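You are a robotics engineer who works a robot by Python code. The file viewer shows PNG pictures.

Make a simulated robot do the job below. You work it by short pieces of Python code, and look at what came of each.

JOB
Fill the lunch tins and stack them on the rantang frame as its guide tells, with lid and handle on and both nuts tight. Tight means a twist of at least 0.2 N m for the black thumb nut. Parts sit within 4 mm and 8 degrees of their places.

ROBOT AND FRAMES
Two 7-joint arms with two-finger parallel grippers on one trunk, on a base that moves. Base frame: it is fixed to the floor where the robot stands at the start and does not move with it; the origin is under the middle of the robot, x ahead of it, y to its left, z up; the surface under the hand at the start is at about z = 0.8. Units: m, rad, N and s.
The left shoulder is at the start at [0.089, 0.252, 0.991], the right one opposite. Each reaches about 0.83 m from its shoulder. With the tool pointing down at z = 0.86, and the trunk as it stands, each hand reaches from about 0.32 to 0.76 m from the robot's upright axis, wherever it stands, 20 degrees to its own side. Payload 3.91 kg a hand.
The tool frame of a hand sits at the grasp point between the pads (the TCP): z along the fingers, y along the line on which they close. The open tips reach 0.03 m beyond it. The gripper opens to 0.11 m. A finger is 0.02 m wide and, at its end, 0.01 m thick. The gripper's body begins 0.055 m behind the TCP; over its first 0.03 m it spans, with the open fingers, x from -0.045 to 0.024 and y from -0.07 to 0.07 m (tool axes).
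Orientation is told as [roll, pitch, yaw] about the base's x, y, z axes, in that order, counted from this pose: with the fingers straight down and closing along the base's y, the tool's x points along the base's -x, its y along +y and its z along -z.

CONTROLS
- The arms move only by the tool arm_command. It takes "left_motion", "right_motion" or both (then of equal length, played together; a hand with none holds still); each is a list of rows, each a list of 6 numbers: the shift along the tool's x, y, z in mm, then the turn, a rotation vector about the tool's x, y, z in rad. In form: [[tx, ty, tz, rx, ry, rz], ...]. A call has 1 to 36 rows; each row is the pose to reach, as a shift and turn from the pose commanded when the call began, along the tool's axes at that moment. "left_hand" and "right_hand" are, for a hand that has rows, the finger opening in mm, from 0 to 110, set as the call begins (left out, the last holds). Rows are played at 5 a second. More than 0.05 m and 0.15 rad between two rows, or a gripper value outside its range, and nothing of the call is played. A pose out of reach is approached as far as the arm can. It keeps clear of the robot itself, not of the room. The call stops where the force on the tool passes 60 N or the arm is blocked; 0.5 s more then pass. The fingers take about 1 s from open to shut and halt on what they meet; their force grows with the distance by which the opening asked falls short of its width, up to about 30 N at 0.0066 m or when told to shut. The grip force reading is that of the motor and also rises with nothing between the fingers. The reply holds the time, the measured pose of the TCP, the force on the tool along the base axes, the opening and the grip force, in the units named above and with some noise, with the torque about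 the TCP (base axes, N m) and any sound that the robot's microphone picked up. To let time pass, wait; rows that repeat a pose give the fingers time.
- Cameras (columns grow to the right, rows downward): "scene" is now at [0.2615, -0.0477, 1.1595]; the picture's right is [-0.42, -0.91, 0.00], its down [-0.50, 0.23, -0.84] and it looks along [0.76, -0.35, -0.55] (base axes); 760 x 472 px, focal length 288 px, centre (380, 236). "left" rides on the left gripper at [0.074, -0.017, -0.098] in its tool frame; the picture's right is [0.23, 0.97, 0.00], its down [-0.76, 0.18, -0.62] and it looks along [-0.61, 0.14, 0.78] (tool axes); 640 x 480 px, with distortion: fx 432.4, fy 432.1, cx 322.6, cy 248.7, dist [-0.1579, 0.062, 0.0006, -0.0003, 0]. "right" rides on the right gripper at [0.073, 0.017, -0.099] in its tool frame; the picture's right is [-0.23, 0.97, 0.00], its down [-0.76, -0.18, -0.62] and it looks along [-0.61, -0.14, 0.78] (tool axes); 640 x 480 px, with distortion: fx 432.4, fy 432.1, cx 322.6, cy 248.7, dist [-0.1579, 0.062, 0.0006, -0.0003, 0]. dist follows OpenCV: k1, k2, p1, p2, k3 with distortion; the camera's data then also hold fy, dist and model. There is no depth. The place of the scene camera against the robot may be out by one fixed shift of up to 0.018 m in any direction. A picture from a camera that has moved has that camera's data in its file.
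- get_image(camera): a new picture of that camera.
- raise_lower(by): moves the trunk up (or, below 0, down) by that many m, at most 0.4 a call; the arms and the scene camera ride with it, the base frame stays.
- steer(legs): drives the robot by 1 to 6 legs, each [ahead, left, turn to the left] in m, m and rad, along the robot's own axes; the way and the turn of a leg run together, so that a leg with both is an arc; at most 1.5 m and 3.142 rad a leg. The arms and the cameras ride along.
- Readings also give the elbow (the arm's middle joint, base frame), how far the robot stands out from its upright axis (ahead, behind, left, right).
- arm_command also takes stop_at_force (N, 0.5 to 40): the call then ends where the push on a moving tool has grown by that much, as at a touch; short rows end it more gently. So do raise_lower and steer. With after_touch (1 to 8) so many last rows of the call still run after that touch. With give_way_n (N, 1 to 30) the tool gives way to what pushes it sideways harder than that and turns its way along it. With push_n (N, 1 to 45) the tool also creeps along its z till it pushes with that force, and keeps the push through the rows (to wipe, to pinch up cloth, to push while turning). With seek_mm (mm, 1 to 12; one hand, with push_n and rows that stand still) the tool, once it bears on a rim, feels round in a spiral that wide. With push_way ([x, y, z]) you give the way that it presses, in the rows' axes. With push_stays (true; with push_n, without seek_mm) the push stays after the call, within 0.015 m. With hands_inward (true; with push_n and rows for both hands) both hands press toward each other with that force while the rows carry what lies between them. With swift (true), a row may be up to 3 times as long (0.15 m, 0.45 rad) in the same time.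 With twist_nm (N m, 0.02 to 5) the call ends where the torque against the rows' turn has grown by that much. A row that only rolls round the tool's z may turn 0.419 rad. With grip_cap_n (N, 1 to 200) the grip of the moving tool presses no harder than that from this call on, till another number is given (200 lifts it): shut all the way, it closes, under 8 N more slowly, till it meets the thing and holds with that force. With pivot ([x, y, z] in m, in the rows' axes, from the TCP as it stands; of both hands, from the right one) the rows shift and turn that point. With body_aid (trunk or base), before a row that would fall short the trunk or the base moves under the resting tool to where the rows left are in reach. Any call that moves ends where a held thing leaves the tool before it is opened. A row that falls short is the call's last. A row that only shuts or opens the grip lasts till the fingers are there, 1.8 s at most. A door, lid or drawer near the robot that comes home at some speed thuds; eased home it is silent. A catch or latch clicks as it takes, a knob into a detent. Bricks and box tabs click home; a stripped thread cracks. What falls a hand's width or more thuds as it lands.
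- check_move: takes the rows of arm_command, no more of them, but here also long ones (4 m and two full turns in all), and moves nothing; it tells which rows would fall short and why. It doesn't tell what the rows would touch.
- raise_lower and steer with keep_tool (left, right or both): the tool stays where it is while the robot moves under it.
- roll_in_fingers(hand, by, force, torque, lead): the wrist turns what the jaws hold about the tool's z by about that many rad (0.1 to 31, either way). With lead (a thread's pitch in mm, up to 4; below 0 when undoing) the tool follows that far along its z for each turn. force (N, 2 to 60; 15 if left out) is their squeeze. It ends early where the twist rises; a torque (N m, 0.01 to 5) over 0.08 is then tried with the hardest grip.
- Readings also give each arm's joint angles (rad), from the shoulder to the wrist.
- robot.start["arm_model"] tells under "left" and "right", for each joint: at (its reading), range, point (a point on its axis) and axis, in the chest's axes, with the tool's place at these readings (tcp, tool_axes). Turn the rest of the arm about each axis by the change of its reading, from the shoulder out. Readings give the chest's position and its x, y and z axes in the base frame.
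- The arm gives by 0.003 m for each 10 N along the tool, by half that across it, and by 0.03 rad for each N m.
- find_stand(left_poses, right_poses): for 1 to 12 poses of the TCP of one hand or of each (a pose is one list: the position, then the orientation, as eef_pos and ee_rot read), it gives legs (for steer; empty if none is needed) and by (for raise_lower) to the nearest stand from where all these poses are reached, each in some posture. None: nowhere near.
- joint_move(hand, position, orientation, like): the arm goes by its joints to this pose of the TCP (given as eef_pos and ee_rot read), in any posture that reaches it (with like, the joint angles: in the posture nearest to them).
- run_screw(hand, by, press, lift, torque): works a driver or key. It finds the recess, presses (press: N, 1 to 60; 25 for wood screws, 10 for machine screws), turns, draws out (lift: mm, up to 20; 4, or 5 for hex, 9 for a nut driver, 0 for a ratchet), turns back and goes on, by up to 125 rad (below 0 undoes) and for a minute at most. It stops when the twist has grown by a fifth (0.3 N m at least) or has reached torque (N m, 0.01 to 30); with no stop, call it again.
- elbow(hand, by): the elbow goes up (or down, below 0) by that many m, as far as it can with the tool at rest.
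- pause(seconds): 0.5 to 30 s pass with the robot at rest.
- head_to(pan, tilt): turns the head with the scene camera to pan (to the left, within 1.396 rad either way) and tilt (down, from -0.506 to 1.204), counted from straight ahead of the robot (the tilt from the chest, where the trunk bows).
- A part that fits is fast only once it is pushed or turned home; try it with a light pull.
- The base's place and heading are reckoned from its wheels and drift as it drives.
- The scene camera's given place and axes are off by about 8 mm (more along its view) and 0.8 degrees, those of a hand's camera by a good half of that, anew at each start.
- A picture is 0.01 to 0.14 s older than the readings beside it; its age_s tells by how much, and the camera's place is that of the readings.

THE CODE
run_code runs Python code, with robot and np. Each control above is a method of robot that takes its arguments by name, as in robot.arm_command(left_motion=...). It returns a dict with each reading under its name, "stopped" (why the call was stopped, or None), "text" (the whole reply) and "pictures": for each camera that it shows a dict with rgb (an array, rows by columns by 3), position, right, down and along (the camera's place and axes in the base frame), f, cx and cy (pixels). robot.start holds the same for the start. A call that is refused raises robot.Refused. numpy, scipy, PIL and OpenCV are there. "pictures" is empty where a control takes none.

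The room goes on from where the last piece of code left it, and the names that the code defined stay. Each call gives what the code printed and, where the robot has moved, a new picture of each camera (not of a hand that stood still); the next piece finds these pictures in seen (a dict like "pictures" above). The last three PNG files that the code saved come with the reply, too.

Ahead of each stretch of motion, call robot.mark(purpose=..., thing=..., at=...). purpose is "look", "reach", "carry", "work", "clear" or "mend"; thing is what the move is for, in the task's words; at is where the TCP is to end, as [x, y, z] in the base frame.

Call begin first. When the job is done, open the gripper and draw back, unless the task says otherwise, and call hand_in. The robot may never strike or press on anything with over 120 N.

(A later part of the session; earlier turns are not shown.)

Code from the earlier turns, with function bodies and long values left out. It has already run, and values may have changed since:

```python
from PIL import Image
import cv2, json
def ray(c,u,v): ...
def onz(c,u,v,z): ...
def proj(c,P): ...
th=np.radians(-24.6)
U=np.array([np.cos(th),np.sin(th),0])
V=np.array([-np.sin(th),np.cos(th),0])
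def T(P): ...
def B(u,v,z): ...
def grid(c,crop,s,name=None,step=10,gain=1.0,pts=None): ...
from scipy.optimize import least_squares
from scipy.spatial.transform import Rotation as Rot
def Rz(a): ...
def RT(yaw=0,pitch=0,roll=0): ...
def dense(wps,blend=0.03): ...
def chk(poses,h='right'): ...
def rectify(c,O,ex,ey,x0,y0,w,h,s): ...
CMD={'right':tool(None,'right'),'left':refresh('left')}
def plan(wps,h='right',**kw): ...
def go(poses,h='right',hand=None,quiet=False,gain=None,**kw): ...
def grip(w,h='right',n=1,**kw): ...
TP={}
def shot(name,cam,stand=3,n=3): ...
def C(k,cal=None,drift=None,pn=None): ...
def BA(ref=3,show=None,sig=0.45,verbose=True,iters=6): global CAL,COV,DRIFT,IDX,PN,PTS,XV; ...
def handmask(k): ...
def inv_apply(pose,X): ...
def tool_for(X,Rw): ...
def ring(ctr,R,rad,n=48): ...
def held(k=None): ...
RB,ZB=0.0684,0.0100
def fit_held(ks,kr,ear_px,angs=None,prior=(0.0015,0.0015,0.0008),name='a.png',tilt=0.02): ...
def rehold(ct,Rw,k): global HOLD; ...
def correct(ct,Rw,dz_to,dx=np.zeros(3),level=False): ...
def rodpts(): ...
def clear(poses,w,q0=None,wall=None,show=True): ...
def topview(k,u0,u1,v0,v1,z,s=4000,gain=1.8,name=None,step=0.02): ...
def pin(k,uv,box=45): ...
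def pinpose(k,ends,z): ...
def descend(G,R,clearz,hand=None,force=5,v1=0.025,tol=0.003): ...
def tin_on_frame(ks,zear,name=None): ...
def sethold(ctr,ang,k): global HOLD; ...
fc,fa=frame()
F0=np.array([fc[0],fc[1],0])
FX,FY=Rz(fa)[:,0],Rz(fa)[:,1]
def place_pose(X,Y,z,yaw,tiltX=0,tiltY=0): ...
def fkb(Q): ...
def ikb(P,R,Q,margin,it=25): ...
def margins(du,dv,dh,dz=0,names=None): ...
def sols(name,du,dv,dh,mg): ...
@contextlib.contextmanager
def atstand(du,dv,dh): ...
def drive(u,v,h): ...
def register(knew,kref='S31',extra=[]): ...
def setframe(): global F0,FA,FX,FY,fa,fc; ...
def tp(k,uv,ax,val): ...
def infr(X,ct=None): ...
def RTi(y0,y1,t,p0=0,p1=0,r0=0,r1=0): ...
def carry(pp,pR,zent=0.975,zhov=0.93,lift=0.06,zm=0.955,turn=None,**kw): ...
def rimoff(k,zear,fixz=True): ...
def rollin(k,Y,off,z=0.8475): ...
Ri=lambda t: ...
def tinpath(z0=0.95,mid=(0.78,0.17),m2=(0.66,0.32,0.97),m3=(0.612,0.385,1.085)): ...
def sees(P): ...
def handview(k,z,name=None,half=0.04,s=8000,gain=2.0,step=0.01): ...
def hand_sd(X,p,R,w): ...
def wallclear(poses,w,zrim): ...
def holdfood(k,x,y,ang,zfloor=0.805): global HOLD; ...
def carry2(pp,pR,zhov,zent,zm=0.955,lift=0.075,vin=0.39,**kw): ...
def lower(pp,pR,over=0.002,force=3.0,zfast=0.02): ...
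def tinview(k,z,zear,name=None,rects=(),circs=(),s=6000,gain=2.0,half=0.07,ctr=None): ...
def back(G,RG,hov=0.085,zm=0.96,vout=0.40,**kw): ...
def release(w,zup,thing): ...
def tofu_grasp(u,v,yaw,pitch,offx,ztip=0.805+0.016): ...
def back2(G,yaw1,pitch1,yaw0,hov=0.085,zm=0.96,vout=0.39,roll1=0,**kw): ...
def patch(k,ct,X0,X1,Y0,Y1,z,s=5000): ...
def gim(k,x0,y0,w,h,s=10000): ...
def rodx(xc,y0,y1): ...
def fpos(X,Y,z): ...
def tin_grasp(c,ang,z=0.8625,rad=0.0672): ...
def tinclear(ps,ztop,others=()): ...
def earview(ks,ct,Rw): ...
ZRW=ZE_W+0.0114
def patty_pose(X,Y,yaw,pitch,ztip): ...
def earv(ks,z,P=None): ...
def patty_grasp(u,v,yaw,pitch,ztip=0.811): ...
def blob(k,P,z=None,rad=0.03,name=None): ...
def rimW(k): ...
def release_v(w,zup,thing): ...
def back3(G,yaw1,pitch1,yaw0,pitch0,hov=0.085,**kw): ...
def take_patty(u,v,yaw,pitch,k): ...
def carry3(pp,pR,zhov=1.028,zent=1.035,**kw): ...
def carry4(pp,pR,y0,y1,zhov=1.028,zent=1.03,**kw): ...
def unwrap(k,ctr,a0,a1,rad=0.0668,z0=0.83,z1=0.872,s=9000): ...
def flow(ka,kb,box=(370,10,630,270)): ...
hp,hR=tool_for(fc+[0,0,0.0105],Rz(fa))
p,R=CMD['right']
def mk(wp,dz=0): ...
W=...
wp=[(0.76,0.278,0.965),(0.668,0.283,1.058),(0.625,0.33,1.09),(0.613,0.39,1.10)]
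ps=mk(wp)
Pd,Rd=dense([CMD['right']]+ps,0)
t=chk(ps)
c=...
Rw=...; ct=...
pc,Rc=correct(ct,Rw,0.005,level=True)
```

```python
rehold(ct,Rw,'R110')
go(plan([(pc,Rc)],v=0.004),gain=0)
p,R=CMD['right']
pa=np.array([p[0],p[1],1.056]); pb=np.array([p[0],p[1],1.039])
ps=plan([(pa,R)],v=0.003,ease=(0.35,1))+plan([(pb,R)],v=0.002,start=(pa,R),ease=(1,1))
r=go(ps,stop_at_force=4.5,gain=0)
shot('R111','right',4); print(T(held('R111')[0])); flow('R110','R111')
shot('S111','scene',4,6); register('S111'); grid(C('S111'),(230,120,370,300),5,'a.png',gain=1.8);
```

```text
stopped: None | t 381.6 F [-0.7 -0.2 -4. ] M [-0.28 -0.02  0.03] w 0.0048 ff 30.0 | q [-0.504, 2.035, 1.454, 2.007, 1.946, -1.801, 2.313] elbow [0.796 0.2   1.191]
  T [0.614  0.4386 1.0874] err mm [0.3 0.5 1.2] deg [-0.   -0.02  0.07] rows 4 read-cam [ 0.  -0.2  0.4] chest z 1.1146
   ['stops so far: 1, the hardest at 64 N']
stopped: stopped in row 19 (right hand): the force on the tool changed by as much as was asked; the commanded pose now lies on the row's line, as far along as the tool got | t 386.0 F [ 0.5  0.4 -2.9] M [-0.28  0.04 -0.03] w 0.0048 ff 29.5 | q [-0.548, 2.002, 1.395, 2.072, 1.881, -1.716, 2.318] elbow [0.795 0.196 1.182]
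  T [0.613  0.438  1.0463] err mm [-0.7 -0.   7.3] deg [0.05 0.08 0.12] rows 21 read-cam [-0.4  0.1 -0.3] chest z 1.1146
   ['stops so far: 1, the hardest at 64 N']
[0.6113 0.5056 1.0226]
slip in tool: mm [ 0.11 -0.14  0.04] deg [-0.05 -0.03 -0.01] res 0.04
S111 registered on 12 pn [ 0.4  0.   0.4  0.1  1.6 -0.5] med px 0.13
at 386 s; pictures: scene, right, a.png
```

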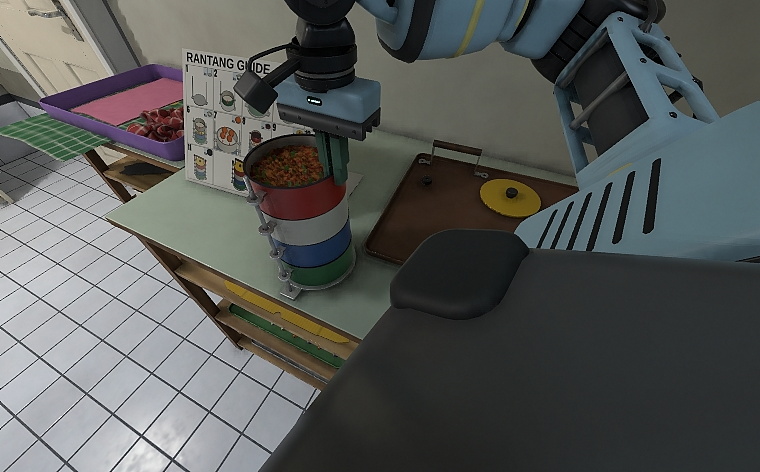

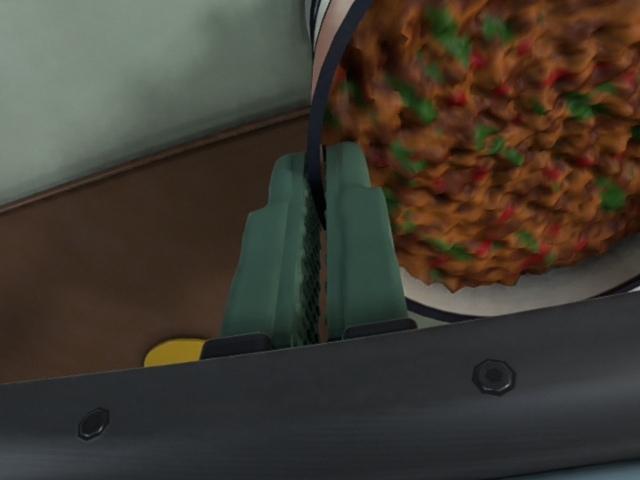

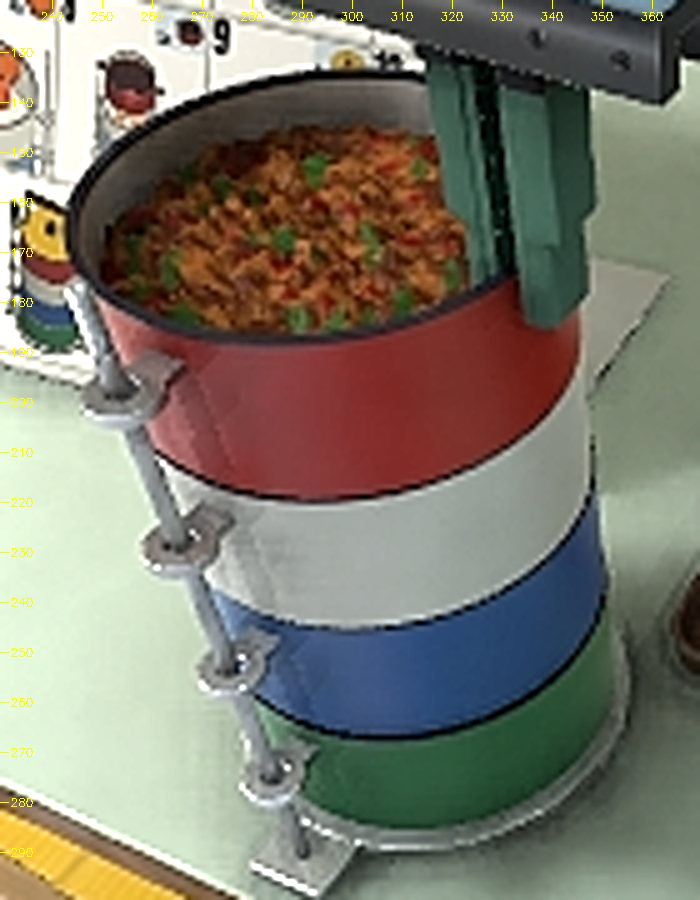

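```python
p,R=CMD['right']
go([(p-[0,0,0.0009],R)],gain=0)
p,R=CMD['right']; up=np.array([p[0],p[1],1.082])
KN=PTS['knob']; print(T(KN))
G=np.array([KN[0],KN[1],0.849]); RG=RT(0); H=G+[0,0,0.075]
ps=plan([(up,R),(B(0.625,0.385,1.08),RT(0)),(B(0.70,0.335,1.02),RT(0)),(B(0.86,0.25,0.96),RT(0)),(H+[0,0,0.012]-0.015*U,RG),(H,RG)],blend=0.02)
t=chk(ps+plan([(G,RG)],start=ps[-1])); print(len(ps),t); clear(ps,0.04)
for a_,b_ in ps[:5]: print(T(a_))
if t.startswith('every'):
    robot.mark(purpose='clear',thing='red tin',at=[float(x) for x in up])
    grip(20,quiet=True)
    go(ps[:2],hand=20,quiet=True,gain=0) if False else None
    robot.mark(purpose='reach',thing='lid',at=[float(x) for x in G])
    r=go(ps,hand=40)
    shot('R112','right',4); shot('S112','scene',4,8); register('S112'); ZE_R=1.0218; tr=tin_on_frame('S112',ZE_R)
    topview('R112',0.89,1.06,0.105,0.275,0.817,s=4500,gain=1.5,name='a.png',step=0.01)
    grid(C('S112'),(230,110,370,300),5,'b.png',gain=1.8);
```

```text
stopped: None | t 386.2 F [ 1.2 -0.1 -3. ] M [-0.3   0.06  0.01] w 0.0048 ff 30.2 | q [-0.548, 2.002, 1.395, 2.072, 1.881, -1.716, 2.318] elbow [0.795 0.196 1.182]
  T [0.6131 0.438  1.0463] err mm [-0.7 -0.   0.7] deg [0.04 0.08 0.12] rows 1 read-cam [-0.4  0.1 -0.3] chest z 1.1146
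   ['stops so far: 1, the hardest at 64 N']
[0.9752 0.1898 0.83  ]
16 every row is in reach
{'body': 81.3, 'finger': 77.9, 'flange': 122.0, 'camera': 95.6, 'bracket': 113.9, 'stated': 67.1, 'wrist': 165.4, 'neck': 166.3, 'bulb': 153.9} q [-0.57  1.16  1.35  1.57  1.38 -1.8   0.98] elbow [ 0.783 -0.043  1.049] joint margin 0.09 ik err 0.0
[0.6137 0.438  1.059 ]
[0.6162 0.4265 1.0803]
[0.626  0.3902 1.0783]
[0.6502 0.3682 1.0598]
[0.6766 0.3506 1.0387]
stopped: None | t 390.4 F [-0.4  0.4  0.7] M [-0.02 -0.01  0.02] w 0.04 ff 0.1 | q [-0.625, 1.162, 1.384, 1.571, 1.401, -1.78, 0.981] elbow [ 0.783 -0.044  1.056]
  T [0.9755 0.1885 0.924 ] err mm [ 0.2 -1.3  0. ] deg [ 0.07  0.03 -0.11] rows 16 read-cam [-0.3  0.4  0.7] chest z 1.1133
   ['stops so far: 1, the hardest at 64 N']
S112 registered on 12 pn [ 0.5 -0.1  0.4  0.1  1.5 -0.2] med px 0.12
tin centre [0.6124 0.5061 1.0218] vs rods [0.8 0.6] 86
at 390 s; pictures: scene, right, a.png, b.png
```

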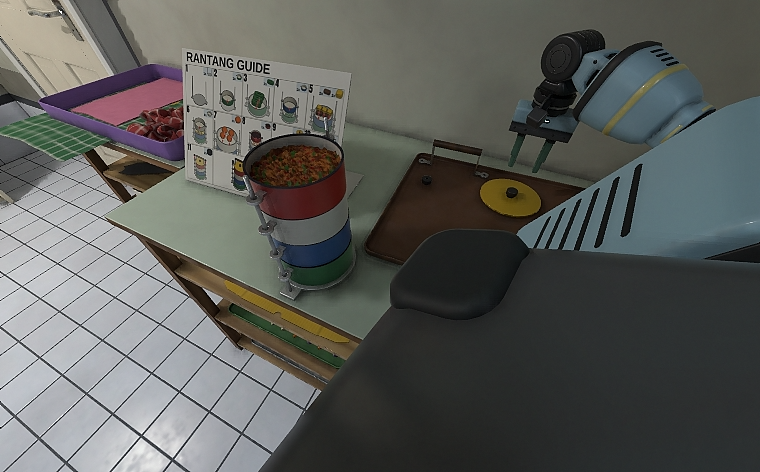

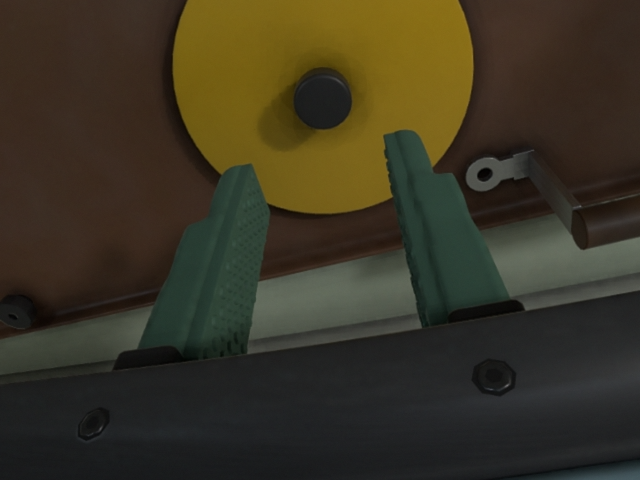

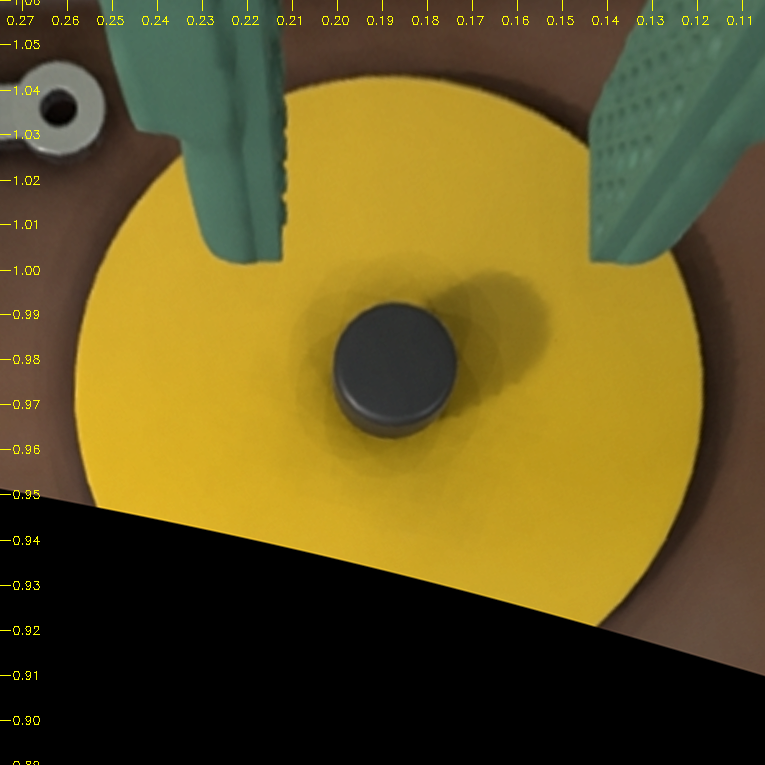

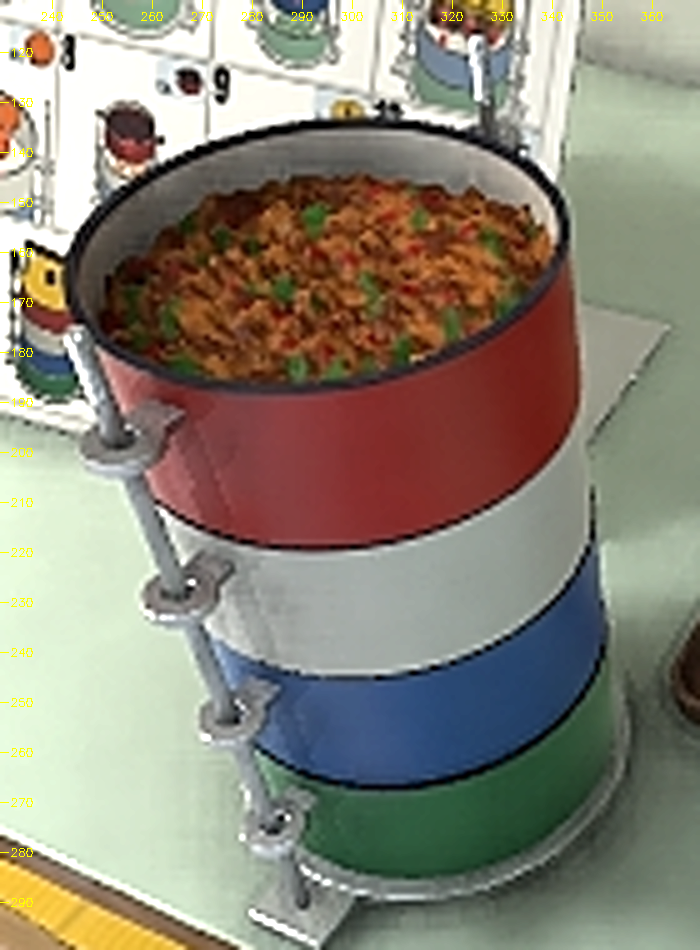

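```python
def yellow_edge(k,ctr,rad,far_only=True,win=0.005):
    c=C(k); im=c['rgb'].astype(np.float32); f=(im[...,0]+im[...,1])/2-im[...,2]; m=handmask(k) if k in TP else None; H_,W_=f.shape; out=[]
    rs=np.arange(rad-win,rad+win,0.0001); vd=ctr-c['position']
    for a in np.radians(np.arange(0,360,4)):
        d=np.cos(a)*U+np.sin(a)*V
        if far_only and (ctr+rad*d-c['position'])@d<0.005: continue
        uv=proj(c,ctr+rs[:,None]*d).astype(np.float32)
        if uv[:,0].min()<2 or uv[:,1].min()<2 or uv[:,0].max()>W_-3 or uv[:,1].max()>H_-3: continue
        if m is not None and m[uv[:,1].astype(int),uv[:,0].astype(int)].any(): continue
        pr=cv2.remap(f,uv[None,:,0],uv[None,:,1],cv2.INTER_CUBIC)[0]; hi,lo=pr[:15].mean(),pr[-15:].mean()
        if hi-lo<25: continue
        i=np.nonzero(pr<(hi+lo)/2)[0][0]; out.append(uv[i])
    return np.array(out)
L0=B(0.9738,0.1888,0.817); E={k:yellow_edge(k,L0,0.070) for k in ['R112','R92','R86','R76','R40']}
print({k:len(v) for k,v in E.items()})
def f(x): return np.concatenate([np.linalg.norm(np.array([onz(C(k),u,v,x[2]) for u,v in E[k]])[:,:2]-x[:2],axis=1)-x[3] for k in E if len(E[k])])/0.0004
s=least_squares(f,[*L0,0.07],loss='soft_l1',x_scale=0.001); print(T(s.x[:3]),s.x[3],np.abs(s.fun).mean()*0.4); LID=s.x.copy()
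def fk1(x): return (np.linalg.norm(np.array([onz(C('R112'),u,v,LID[2]) for u,v in E['R112']])[:,:2]-x[:2],axis=1)-x[2])/0.0004
s=least_squares(fk1,[*L0[:2],0.07],loss='soft_l1',x_scale=0.001); LC=np.array([s.x[0],s.x[1],LID[2]]); print(T(LC),s.x[2])
grid(C('R92'),(290,150,530,310),5,'a.png',gain=1.5,step=20); grid(C('R112'),(280,50,370,140),8,'b.png',gain=2,step=10);
```

```text
{'R112': 42, 'R92': 21, 'R86': 20, 'R76': 26, 'R40': 21}
[0.9742 0.1883 0.8136] 0.07084939849938049 0.24365208224612922
[0.9743 0.1884 0.8136] 0.07091365402327306
at 390 s; pictures: a.png, b.png
```

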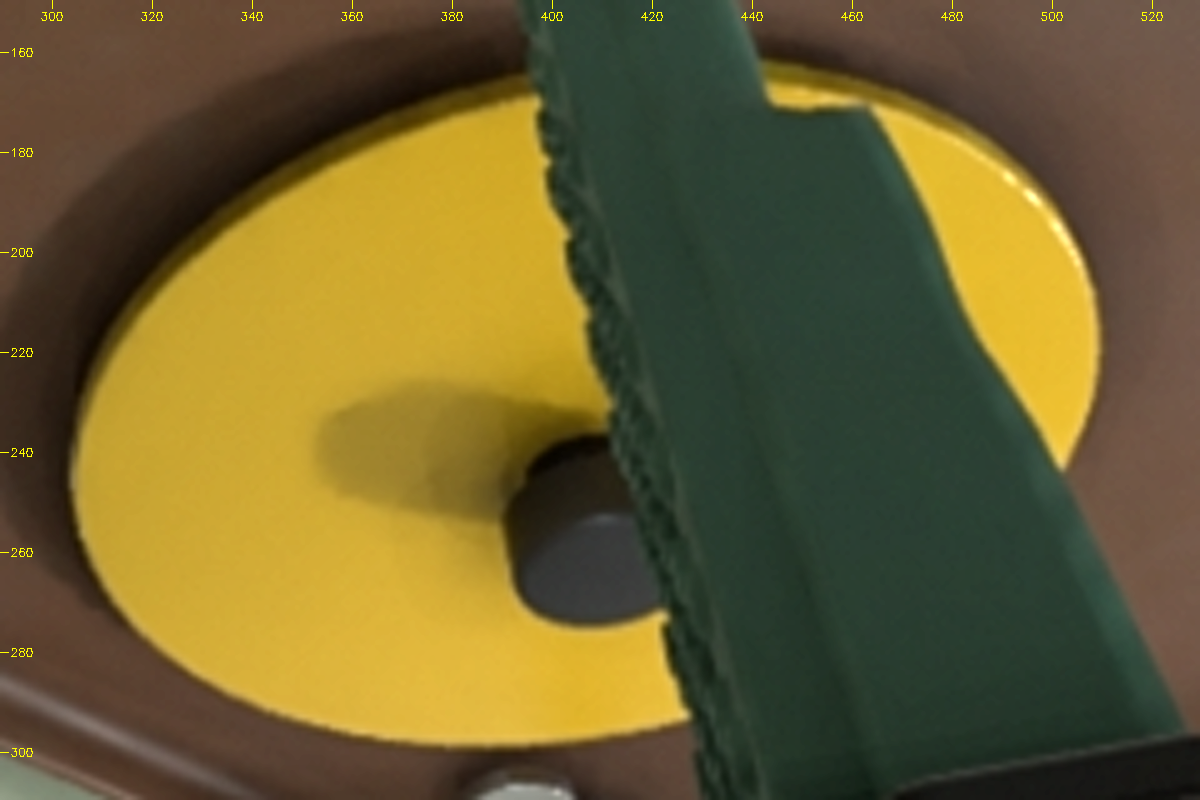

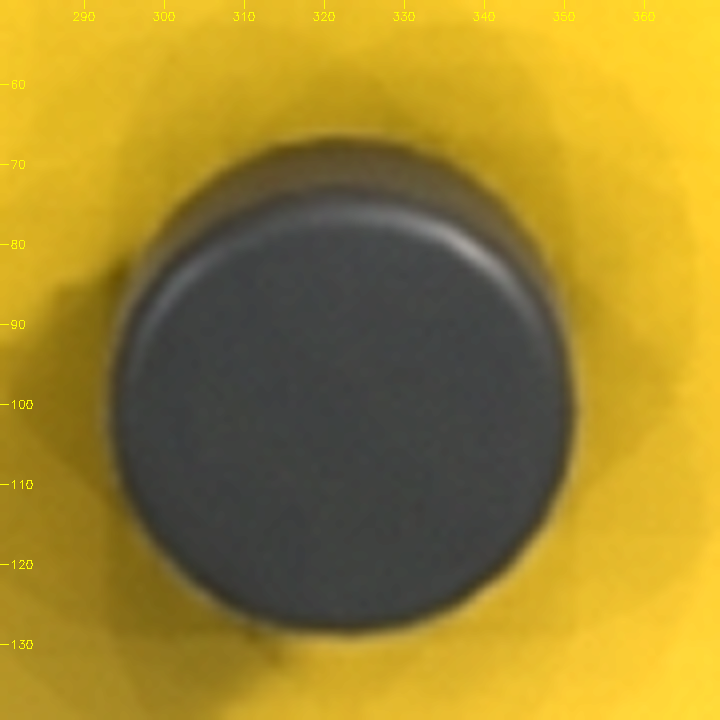

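```python
G=np.array([LC[0],LC[1],0.8468]); RG=RT(0)
r=descend(G,RG,0.022,force=4)
if r is not None and not r['stopped']:
    r=grip(0,grip_cap_n=200)
shot('R113','right',4)
e=yellow_edge('R113',LC,0.0709); print(len(e))
def lidfit(k,L,free=False):
    for w_ in (0.005,0.003):
        e=yellow_edge(k,L,0.0709,win=w_); c=C(k)
        f=lambda x:np.concatenate([(np.linalg.norm(np.array([onz(c,u,v,x[2]) for u,v in e])[:,:2]-x[:2],axis=1)-0.0709)/0.0003,[(x[2]-L[2])/(0.01 if free else 1e-5)]])
        s=least_squares(f,L,loss='soft_l1',x_scale=0.001); L=s.x
    print(k,'lid',T(L),len(e),np.median(np.abs(s.fun)).round(2)*0.3); return L
L1=lidfit('R113',LC); L2=lidfit('R113',LC,True); print((1000*inv_apply(TP['R113'],L1)).round(1),(1000*inv_apply(TP['R113'],L2)).round(1))
```

```text
stopped: None | t 393.2 F [-0.7 -0.2  0. ] M [ 0.03  0.   -0.02] w 0.04 ff 0.1 | q [-0.62, 1.141, 1.152, 1.552, 1.393, -1.553, 0.983] elbow [ 0.778 -0.051  1.047]
  T [0.974  0.189  0.8458] err mm [-0.3  0.7 -1. ] deg [ 0.07 -0.05 -0.15] rows 5 read-cam [ 0.9 -0.1  0.3] chest z 1.1159
   ['stops so far: 1, the hardest at 64 N']
stopped: None | t 393.8 F [0.5 0.2 0. ] M [ 0.01 -0.02  0.03] w 0.0242 ff 29.9 | q [-0.62, 1.14, 1.152, 1.552, 1.393, -1.552, 0.983] elbow [ 0.777 -0.048  1.047]
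  T [0.9739 0.189  0.8458] err mm [-0.3  0.6 -1. ] deg [ 0.11 -0.06 -0.16] rows 1 read-cam [ 0.9 -0.   0.4] chest z 1.1159
   ['stops so far: 1, the hardest at 64 N']
47
R113 lid [0.9735 0.1893 0.8136] 49 0.27
R113 lid [0.9738 0.1892 0.8131] 49 0.03
[ 0.5  0.2 32.3] [ 0.2  0.1 32.7]
at 394 s; pictures: scene, right
```

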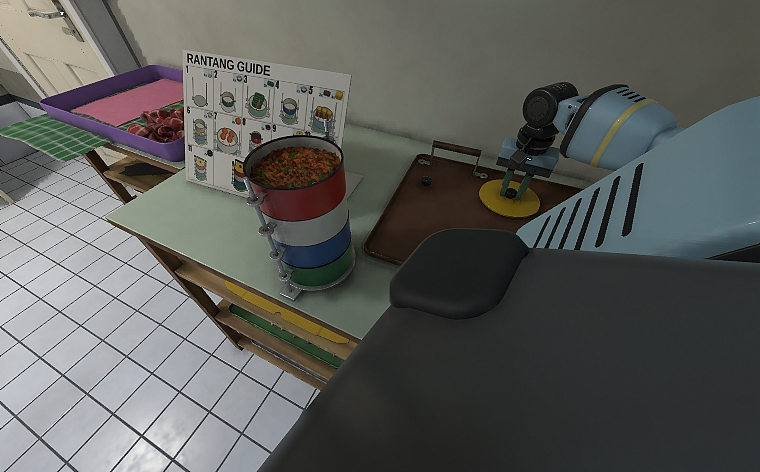

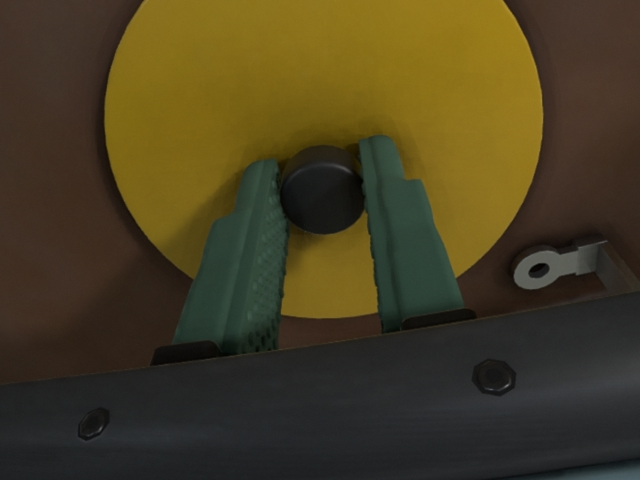

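```python
HOLD=(np.array([0.0003,0.0001,0.0325]),TP['R113'][1].T@Rz(th))
ZL=ZE_R+0.0114+0.003
LT=F0+0.0017*FX+0.0007*FY
hp,hR=tool_for(LT+[0,0,ZL+0.013],Rz(th))
p,R=CMD['right']
wps=[(np.array([p[0],p[1],0.93]),R),(B(0.84,0.245,0.965),R),(B(0.67,0.315,1.045),hR),(B(0.618,0.365,1.092),hR),(hp+[0,0,0.008]-0.02*V,hR),(hp,hR)]
ps=plan(wps,blend=0.02,v=0.035)
Pd,Rd=dense([CMD['right']]+ps,0); mn=[9,9]
for p_ in Pd:
    zb=p_[2]-0.0325-0.0086; dr=np.linalg.norm((p_-fc)[:2])-0.1405; dz=zb-1.0332
    mn[0]=min(mn[0],max(dr,dz)); mn[1]=min(mn[1],np.linalg.norm((rodpts()-p_)[:,:2],axis=1).min()-0.074)
t=chk(ps); print(len(ps),t,mn)
if t.startswith('every') and min(mn)>0.005:
    robot.mark(purpose='carry',thing='lid',at=[float(x) for x in hp-[0,0,0.013]])
    r=go(ps)
    shot('R114','right',4); shot('S114','scene',4,8); register('S114'); c=C('S114')
    hc,hRw=held('R114'); print(T(hc)); lidfit('R114',hc,True)
    grid(c,(230,100,360,210),8,'a.png',gain=1.6,pts=list(proj(c,ring(hc,hRw,0.0709))))
```

```text
22 every row is in reach [np.float64(0.007400029167864419), np.float64(0.01017273570408829)]
stopped: None | t 398.6 F [ 0.1  0.  -1.5] M [ 0.04 -0.01 -0.03] w 0.0242 ff 30.0 | q [-0.545, 2.201, 1.4, 1.758, 1.909, -1.754, 2.213] elbow [0.771 0.251 1.204]
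  T [0.613  0.5072 1.0816] err mm [-0.6  1.1 -0.1] deg [-0.09 -0.02  0.09] rows 22 read-cam [-0.6 -0.1 -1. ] chest z 1.1135
   ['stops so far: 1, the hardest at 64 N']
S114 registered on 10 pn [ 0.5 -0.1  0.8  0.2  1.3 -0.6] med px 0.2
[0.6127 0.5073 1.0491]
R114 lid [0.613  0.5072 1.0488] 49 0.093
at 399 s; pictures: scene, right, a.png
```

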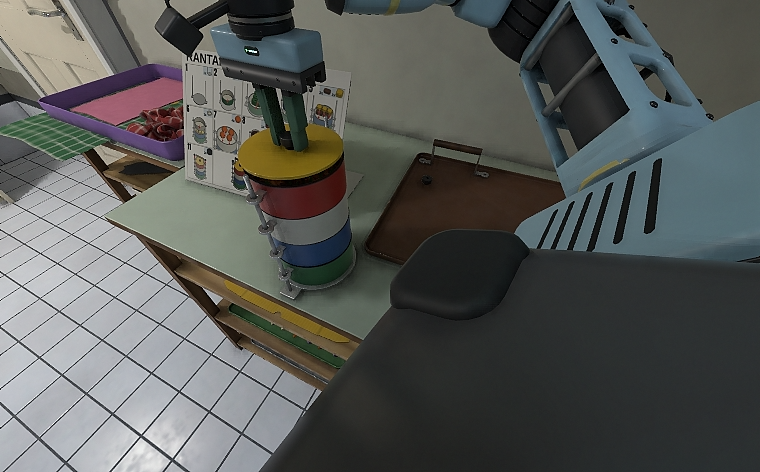

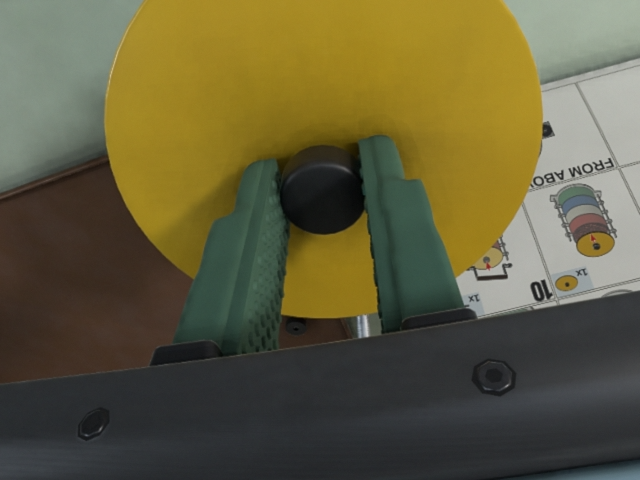

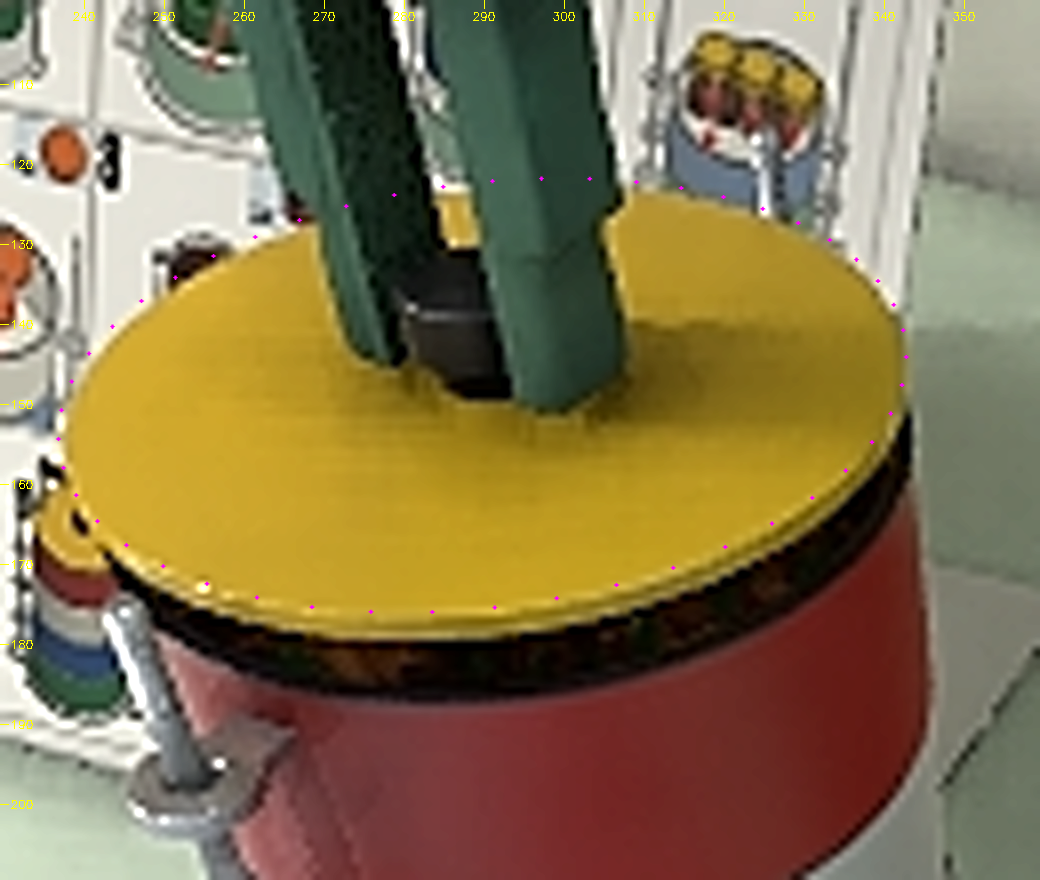

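```python
def lid_head(ks,L,sz=0.0007):
    c=C(ks); im=c['rgb'].astype(np.float32); f_=(im[...,0]+im[...,1])/2-im[...,2]; z0=L[2]
    for it in range(2):
        P=[];Z=[]
        for a in np.radians(np.arange(0,360,4)):
            d=np.cos(a)*U+np.sin(a)*V; near=(L+0.0709*d-c['position'])@d<0
            dz=-0.0026 if near else -0.0004
            g_=lambda a:proj(c,L+[0,0,dz]+0.0709*(np.cos(a)*U+np.sin(a)*V))[0]
            p_=g_(a); t_=g_(a+0.01)-g_(a-0.01); t_/=np.linalg.norm(t_); n_=np.array([t_[1],-t_[0]])
            if n_@(p_-proj(c,L)[0])<0: n_=-n_
            s_=np.arange(-3.5,3.5,0.1); uv=(p_+s_[:,None]*n_).astype(np.float32); pr=cv2.remap(f_,uv[None,:,0],uv[None,:,1],cv2.INTER_LINEAR)[0]
            hi,lo=pr[:12].mean(),pr[-12:].mean()
            if hi<50 or lo>20: continue
            i=np.nonzero(pr<(hi+lo)/2)[0][0]; P.append(uv[i]); Z.append(dz)
        def f(x): return np.concatenate([[(np.linalg.norm(onz(c,u,v,x[2]+dz)[:2]-x[:2])-x[3])/0.0006 for (u,v),dz in zip(P,Z)],[(x[2]-z0)/sz,(x[3]-0.0709)/0.0003]])
        s=least_squares(f,[*L,0.0709],loss='soft_l1',x_scale=0.001); L=s.x[:3]
    print('lid',T(L),s.x[3].round(4),len(P),'vs rods',(1000*T(L-fc)[:2]).round(1)); return L
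L=lid_head('S114',hc); L=lid_head('S114',hc,0.005)
```

```text
lid [0.6109 0.5056 1.0489] 0.0707 72 vs rods [-0.7  0.1]
lid [0.6116 0.5062 1.0484] 0.0708 72 vs rods [-0.   0.7]
at 399 s; pictures: none, as the robot has not moved
```

```python
p,R=CMD['right']; p1=p+0.0013*U+0.0002*V
ps=plan([(p1-[0,0,0.003],R),(p1-[0,0,0.018],R)],v=0.002,blend=0.001,ease=(0.6,1))
r=go(ps,stop_at_force=6,gain=0)
shot('R115','right',4); shot('S115','scene',4,8); register('S115'); c=C('S115')
hc,hRw=held('R115'); print(T(hc),ZL); L=lid_head('S115',hc)
grid(c,(230,100,360,210),8,'a.png',gain=1.6);
```

```text
stopped: stopped in row 10 (right hand): the force on the tool changed by as much as was asked; the commanded pose now lies on the row's line, as far along as the tool got | t 401.1 F [-0.3 -0.1 -0.7] M [0.03 0.01 0.04] w 0.0242 ff 29.6 | q [-0.604, 2.183, 1.428, 1.78, 1.874, -1.742, 2.22] elbow [0.772 0.249 1.197]
  T [0.6149 0.5075 1.069 ] err mm [0.2 0.9 5.3] deg [0.01 0.03 0.01] rows 10 read-cam [-0.3 -0.4 -0.4] chest z 1.1167
   ['stops so far: 1, the hardest at 64 N']
S115 registered on 5 pn [0.5 0.1 0.4 0.1 1.3 0. ] med px 0.07
[0.6146 0.5076 1.0365] 1.0362
lid [0.6141 0.5069 1.0364] 0.0708 57 vs rods [2.5 1.4]
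at 401 s; pictures: scene, right, a.png
```

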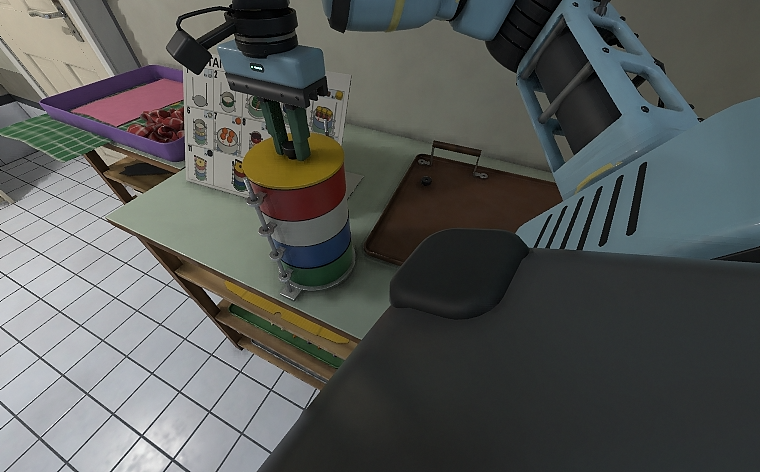

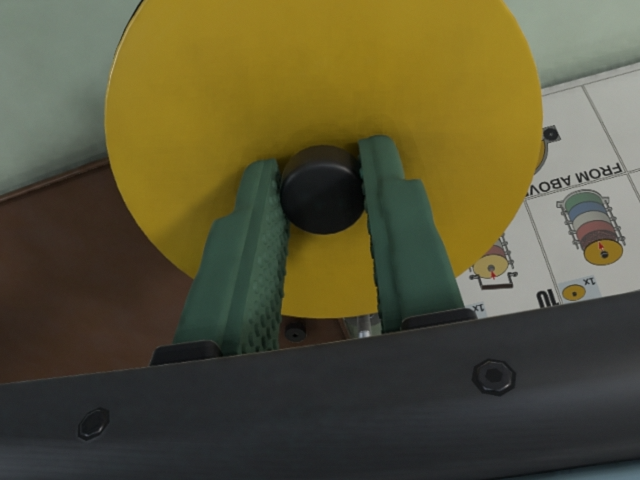

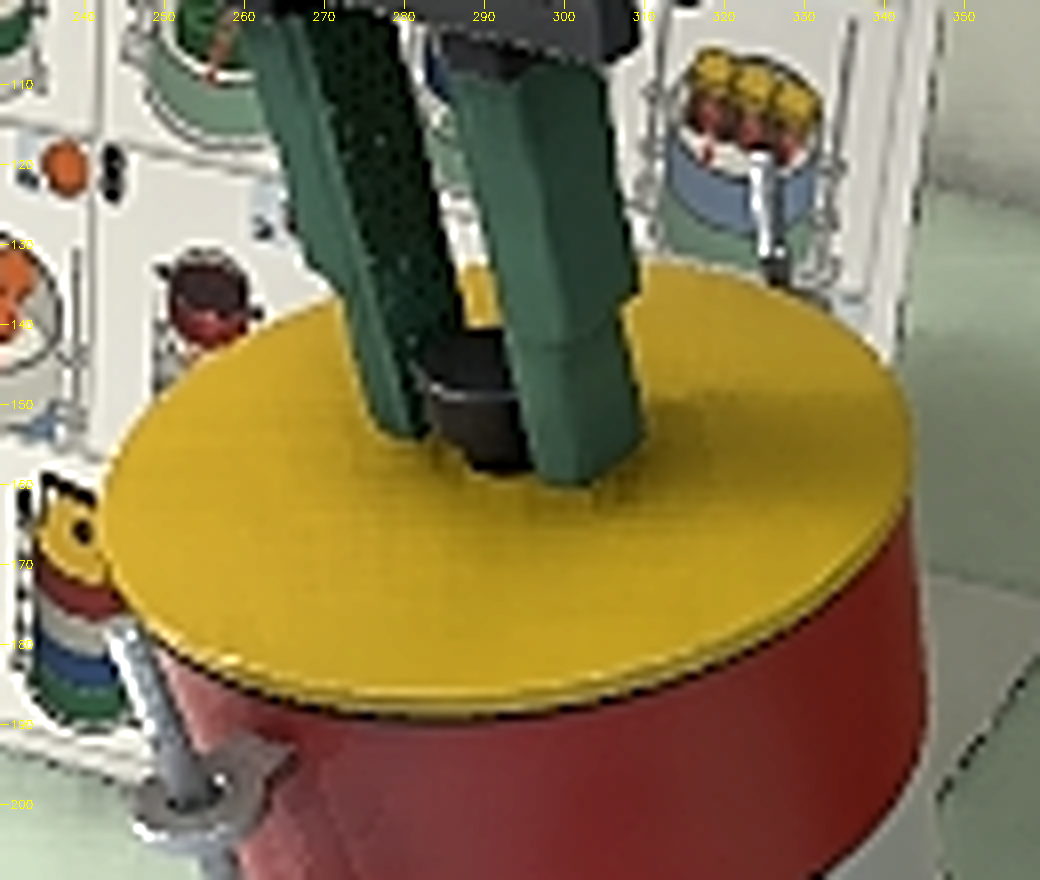

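```python
robot.mark(purpose='work',thing='lid',at=[float(x) for x in CMD['right'][0]-0.0019*U-0.0009*V])
p,R=CMD['right']; p1=p-0.0019*U-0.0009*V
r=go([(p1,R),(p1,R),(p1-[0,0,0.0015],R),(p1-[0,0,0.003],R),(p1-[0,0,0.0045],R),(p1-[0,0,0.006],R)],stop_at_force=10,gain=0)
shot('R116','right',4); shot('S116','scene',4,8)
hc,hRw=held('R116'); print(T(hc),ZL)
register('S116','S112'); L=lid_head('S116',hc); c=C('S116')
grid(c,(230,100,360,210),8,'a.png',gain=1.6);
```

```text
stopped: stopped in row 6 (right hand): the force on the tool changed by as much as was asked; the commanded pose now lies on the row's line, as far along as the tool got | t 402.9 F [-0.4 -0.4 -0.3] M [ 0.03 -0.03  0.05] w 0.0242 ff 29.5 | q [-0.597, 2.185, 1.422, 1.785, 1.878, -1.738, 2.225] elbow [0.774 0.247 1.2  ]
  T [0.6129 0.5061 1.0691] err mm [0.2 0.4 5.7] deg [ 0.05 -0.01  0.04] rows 6 read-cam [-0.3 -1.3 -1.1] chest z 1.1166
   ['stops so far: 1, the hardest at 64 N']
[0.6127 0.5063 1.0366] 1.0362
S116 registered on 17 pn [ 0.6  0.1  0.5  0.2  1.3 -0.5] med px 0.07
lid [0.6123 0.506  1.0363] 0.0707 46 vs rods [0.7 0.5]
at 403 s; pictures: scene, a.png
```

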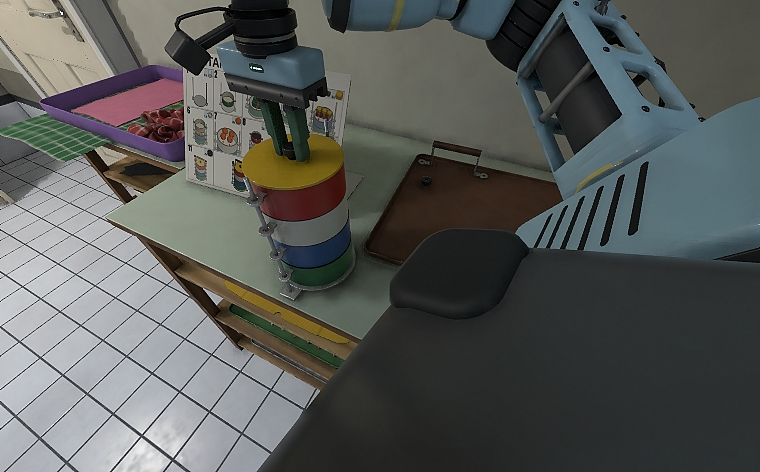

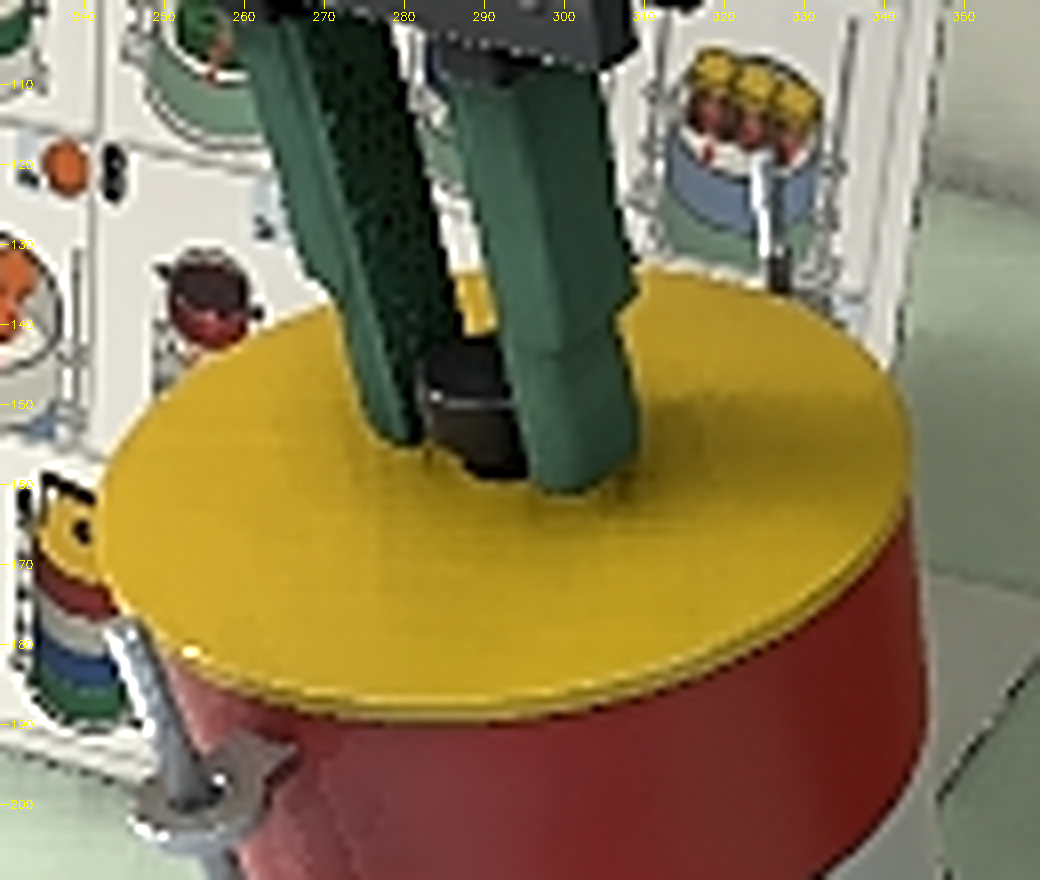

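```python
ZL=1.0363
print(T(PTS['hhole_l']),T(PTS['hhole_r']))
a=grid(C('R112'),(440,120,640,270),5,None,gain=2.2,step=20); b=grid(C('R113'),(490,200,640,310),5,None,gain=2.2,step=20)
Image.fromarray(a).save('a.png')
c_=grid(C('R89'),(0,250,150,350),6,None,gain=2.0,step=20)
Image.fromarray(c_).save('b.png')
grid(C('S112'),(410,130,500,190),11,'c.png',gain=2.0);
```

```text
[1.0288 0.4362 0.8118] [1.039  0.2644 0.8119]
at 403 s; pictures: a.png, b.png, c.png
```

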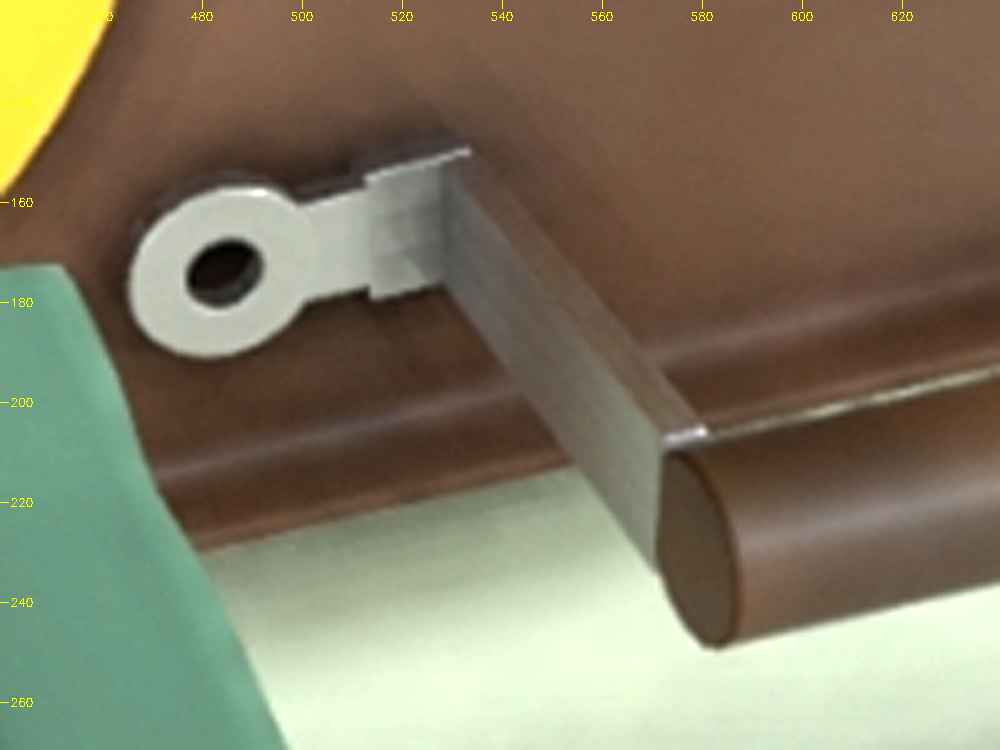

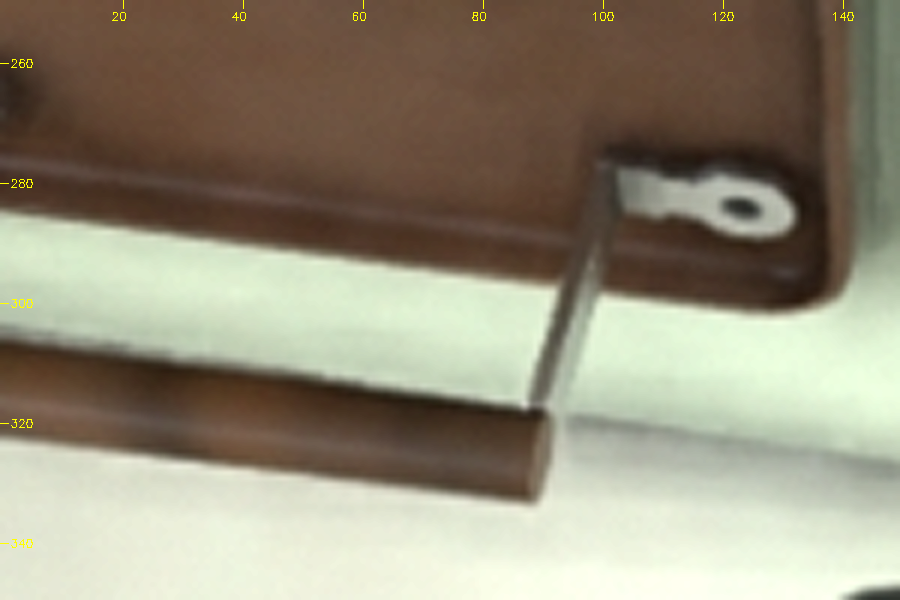

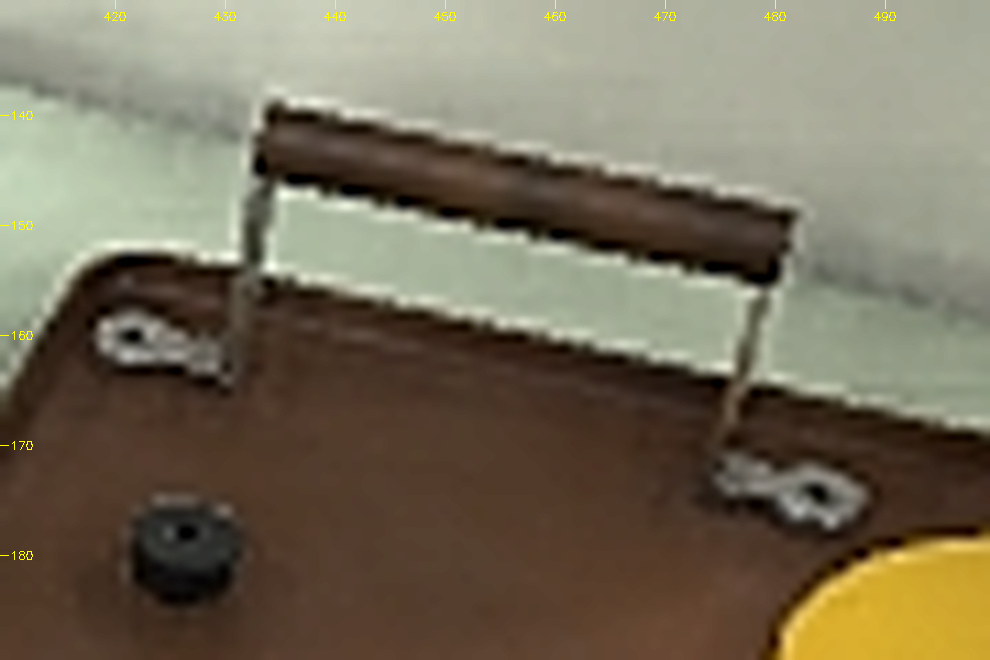

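```python
hl,hr=PTS['hhole_l'],PTS['hhole_r']; hm=(hl+hr)/2; hd=(hl-hr); hd[2]=0; print('spacing',np.linalg.norm(hd)); hd/=np.linalg.norm(hd); hn=np.cross(hd,[0,0,1.]); HA=np.degrees(np.arctan2(hd@V,hd@U)); print(HA,T(hm))
def onplane(k,uv):
    o,d=ray(C(k),*uv); X=o+d*((hm-o)@hn)/(d@hn); return np.array([(X-hm)@hd,X[2]]).round(4)
print(onplane('R112',(579,229)),onplane('R89',(89.5,325.5)),onplane('S112',(433.5,142.5)),onplane('S112',(481,152)))
for k,uv in [('R112',(484.7,174)),('R113',(538,270)),('R51',(267,166))]: print(k,T(onz(C(k),*uv,0.812)))
def footv(k,P,z=0.812):
    O_=np.array([P[0],P[1],z])+0.02*U+0.02*V
    im=np.clip(rectify(C(k),O_,-V,-U,0,0,0.04,0.04,10000)*2,0,255).astype(np.uint8).copy()
    for r_ in (0.004,0.0102): cv2.circle(im,(200,200),int(r_*10000),(255,0,255),1)
    return im
Image.fromarray(np.hstack([footv('R112',hr),footv('R113',hr),footv('R51',hl)])).save('a.png')
```

```text
spacing 0.17214476258035397
93.41389543335715 [1.0339 0.3503 0.8119]
[-0.0622  0.8715] [0.0611 0.8717] [0.0613 0.8707] [-0.0621  0.8721]
R112 [1.039  0.2636 0.812 ]
R113 [1.0375 0.2634 0.812 ]
R51 [1.0286 0.4343 0.812 ]
at 403 s; pictures: a.png
```

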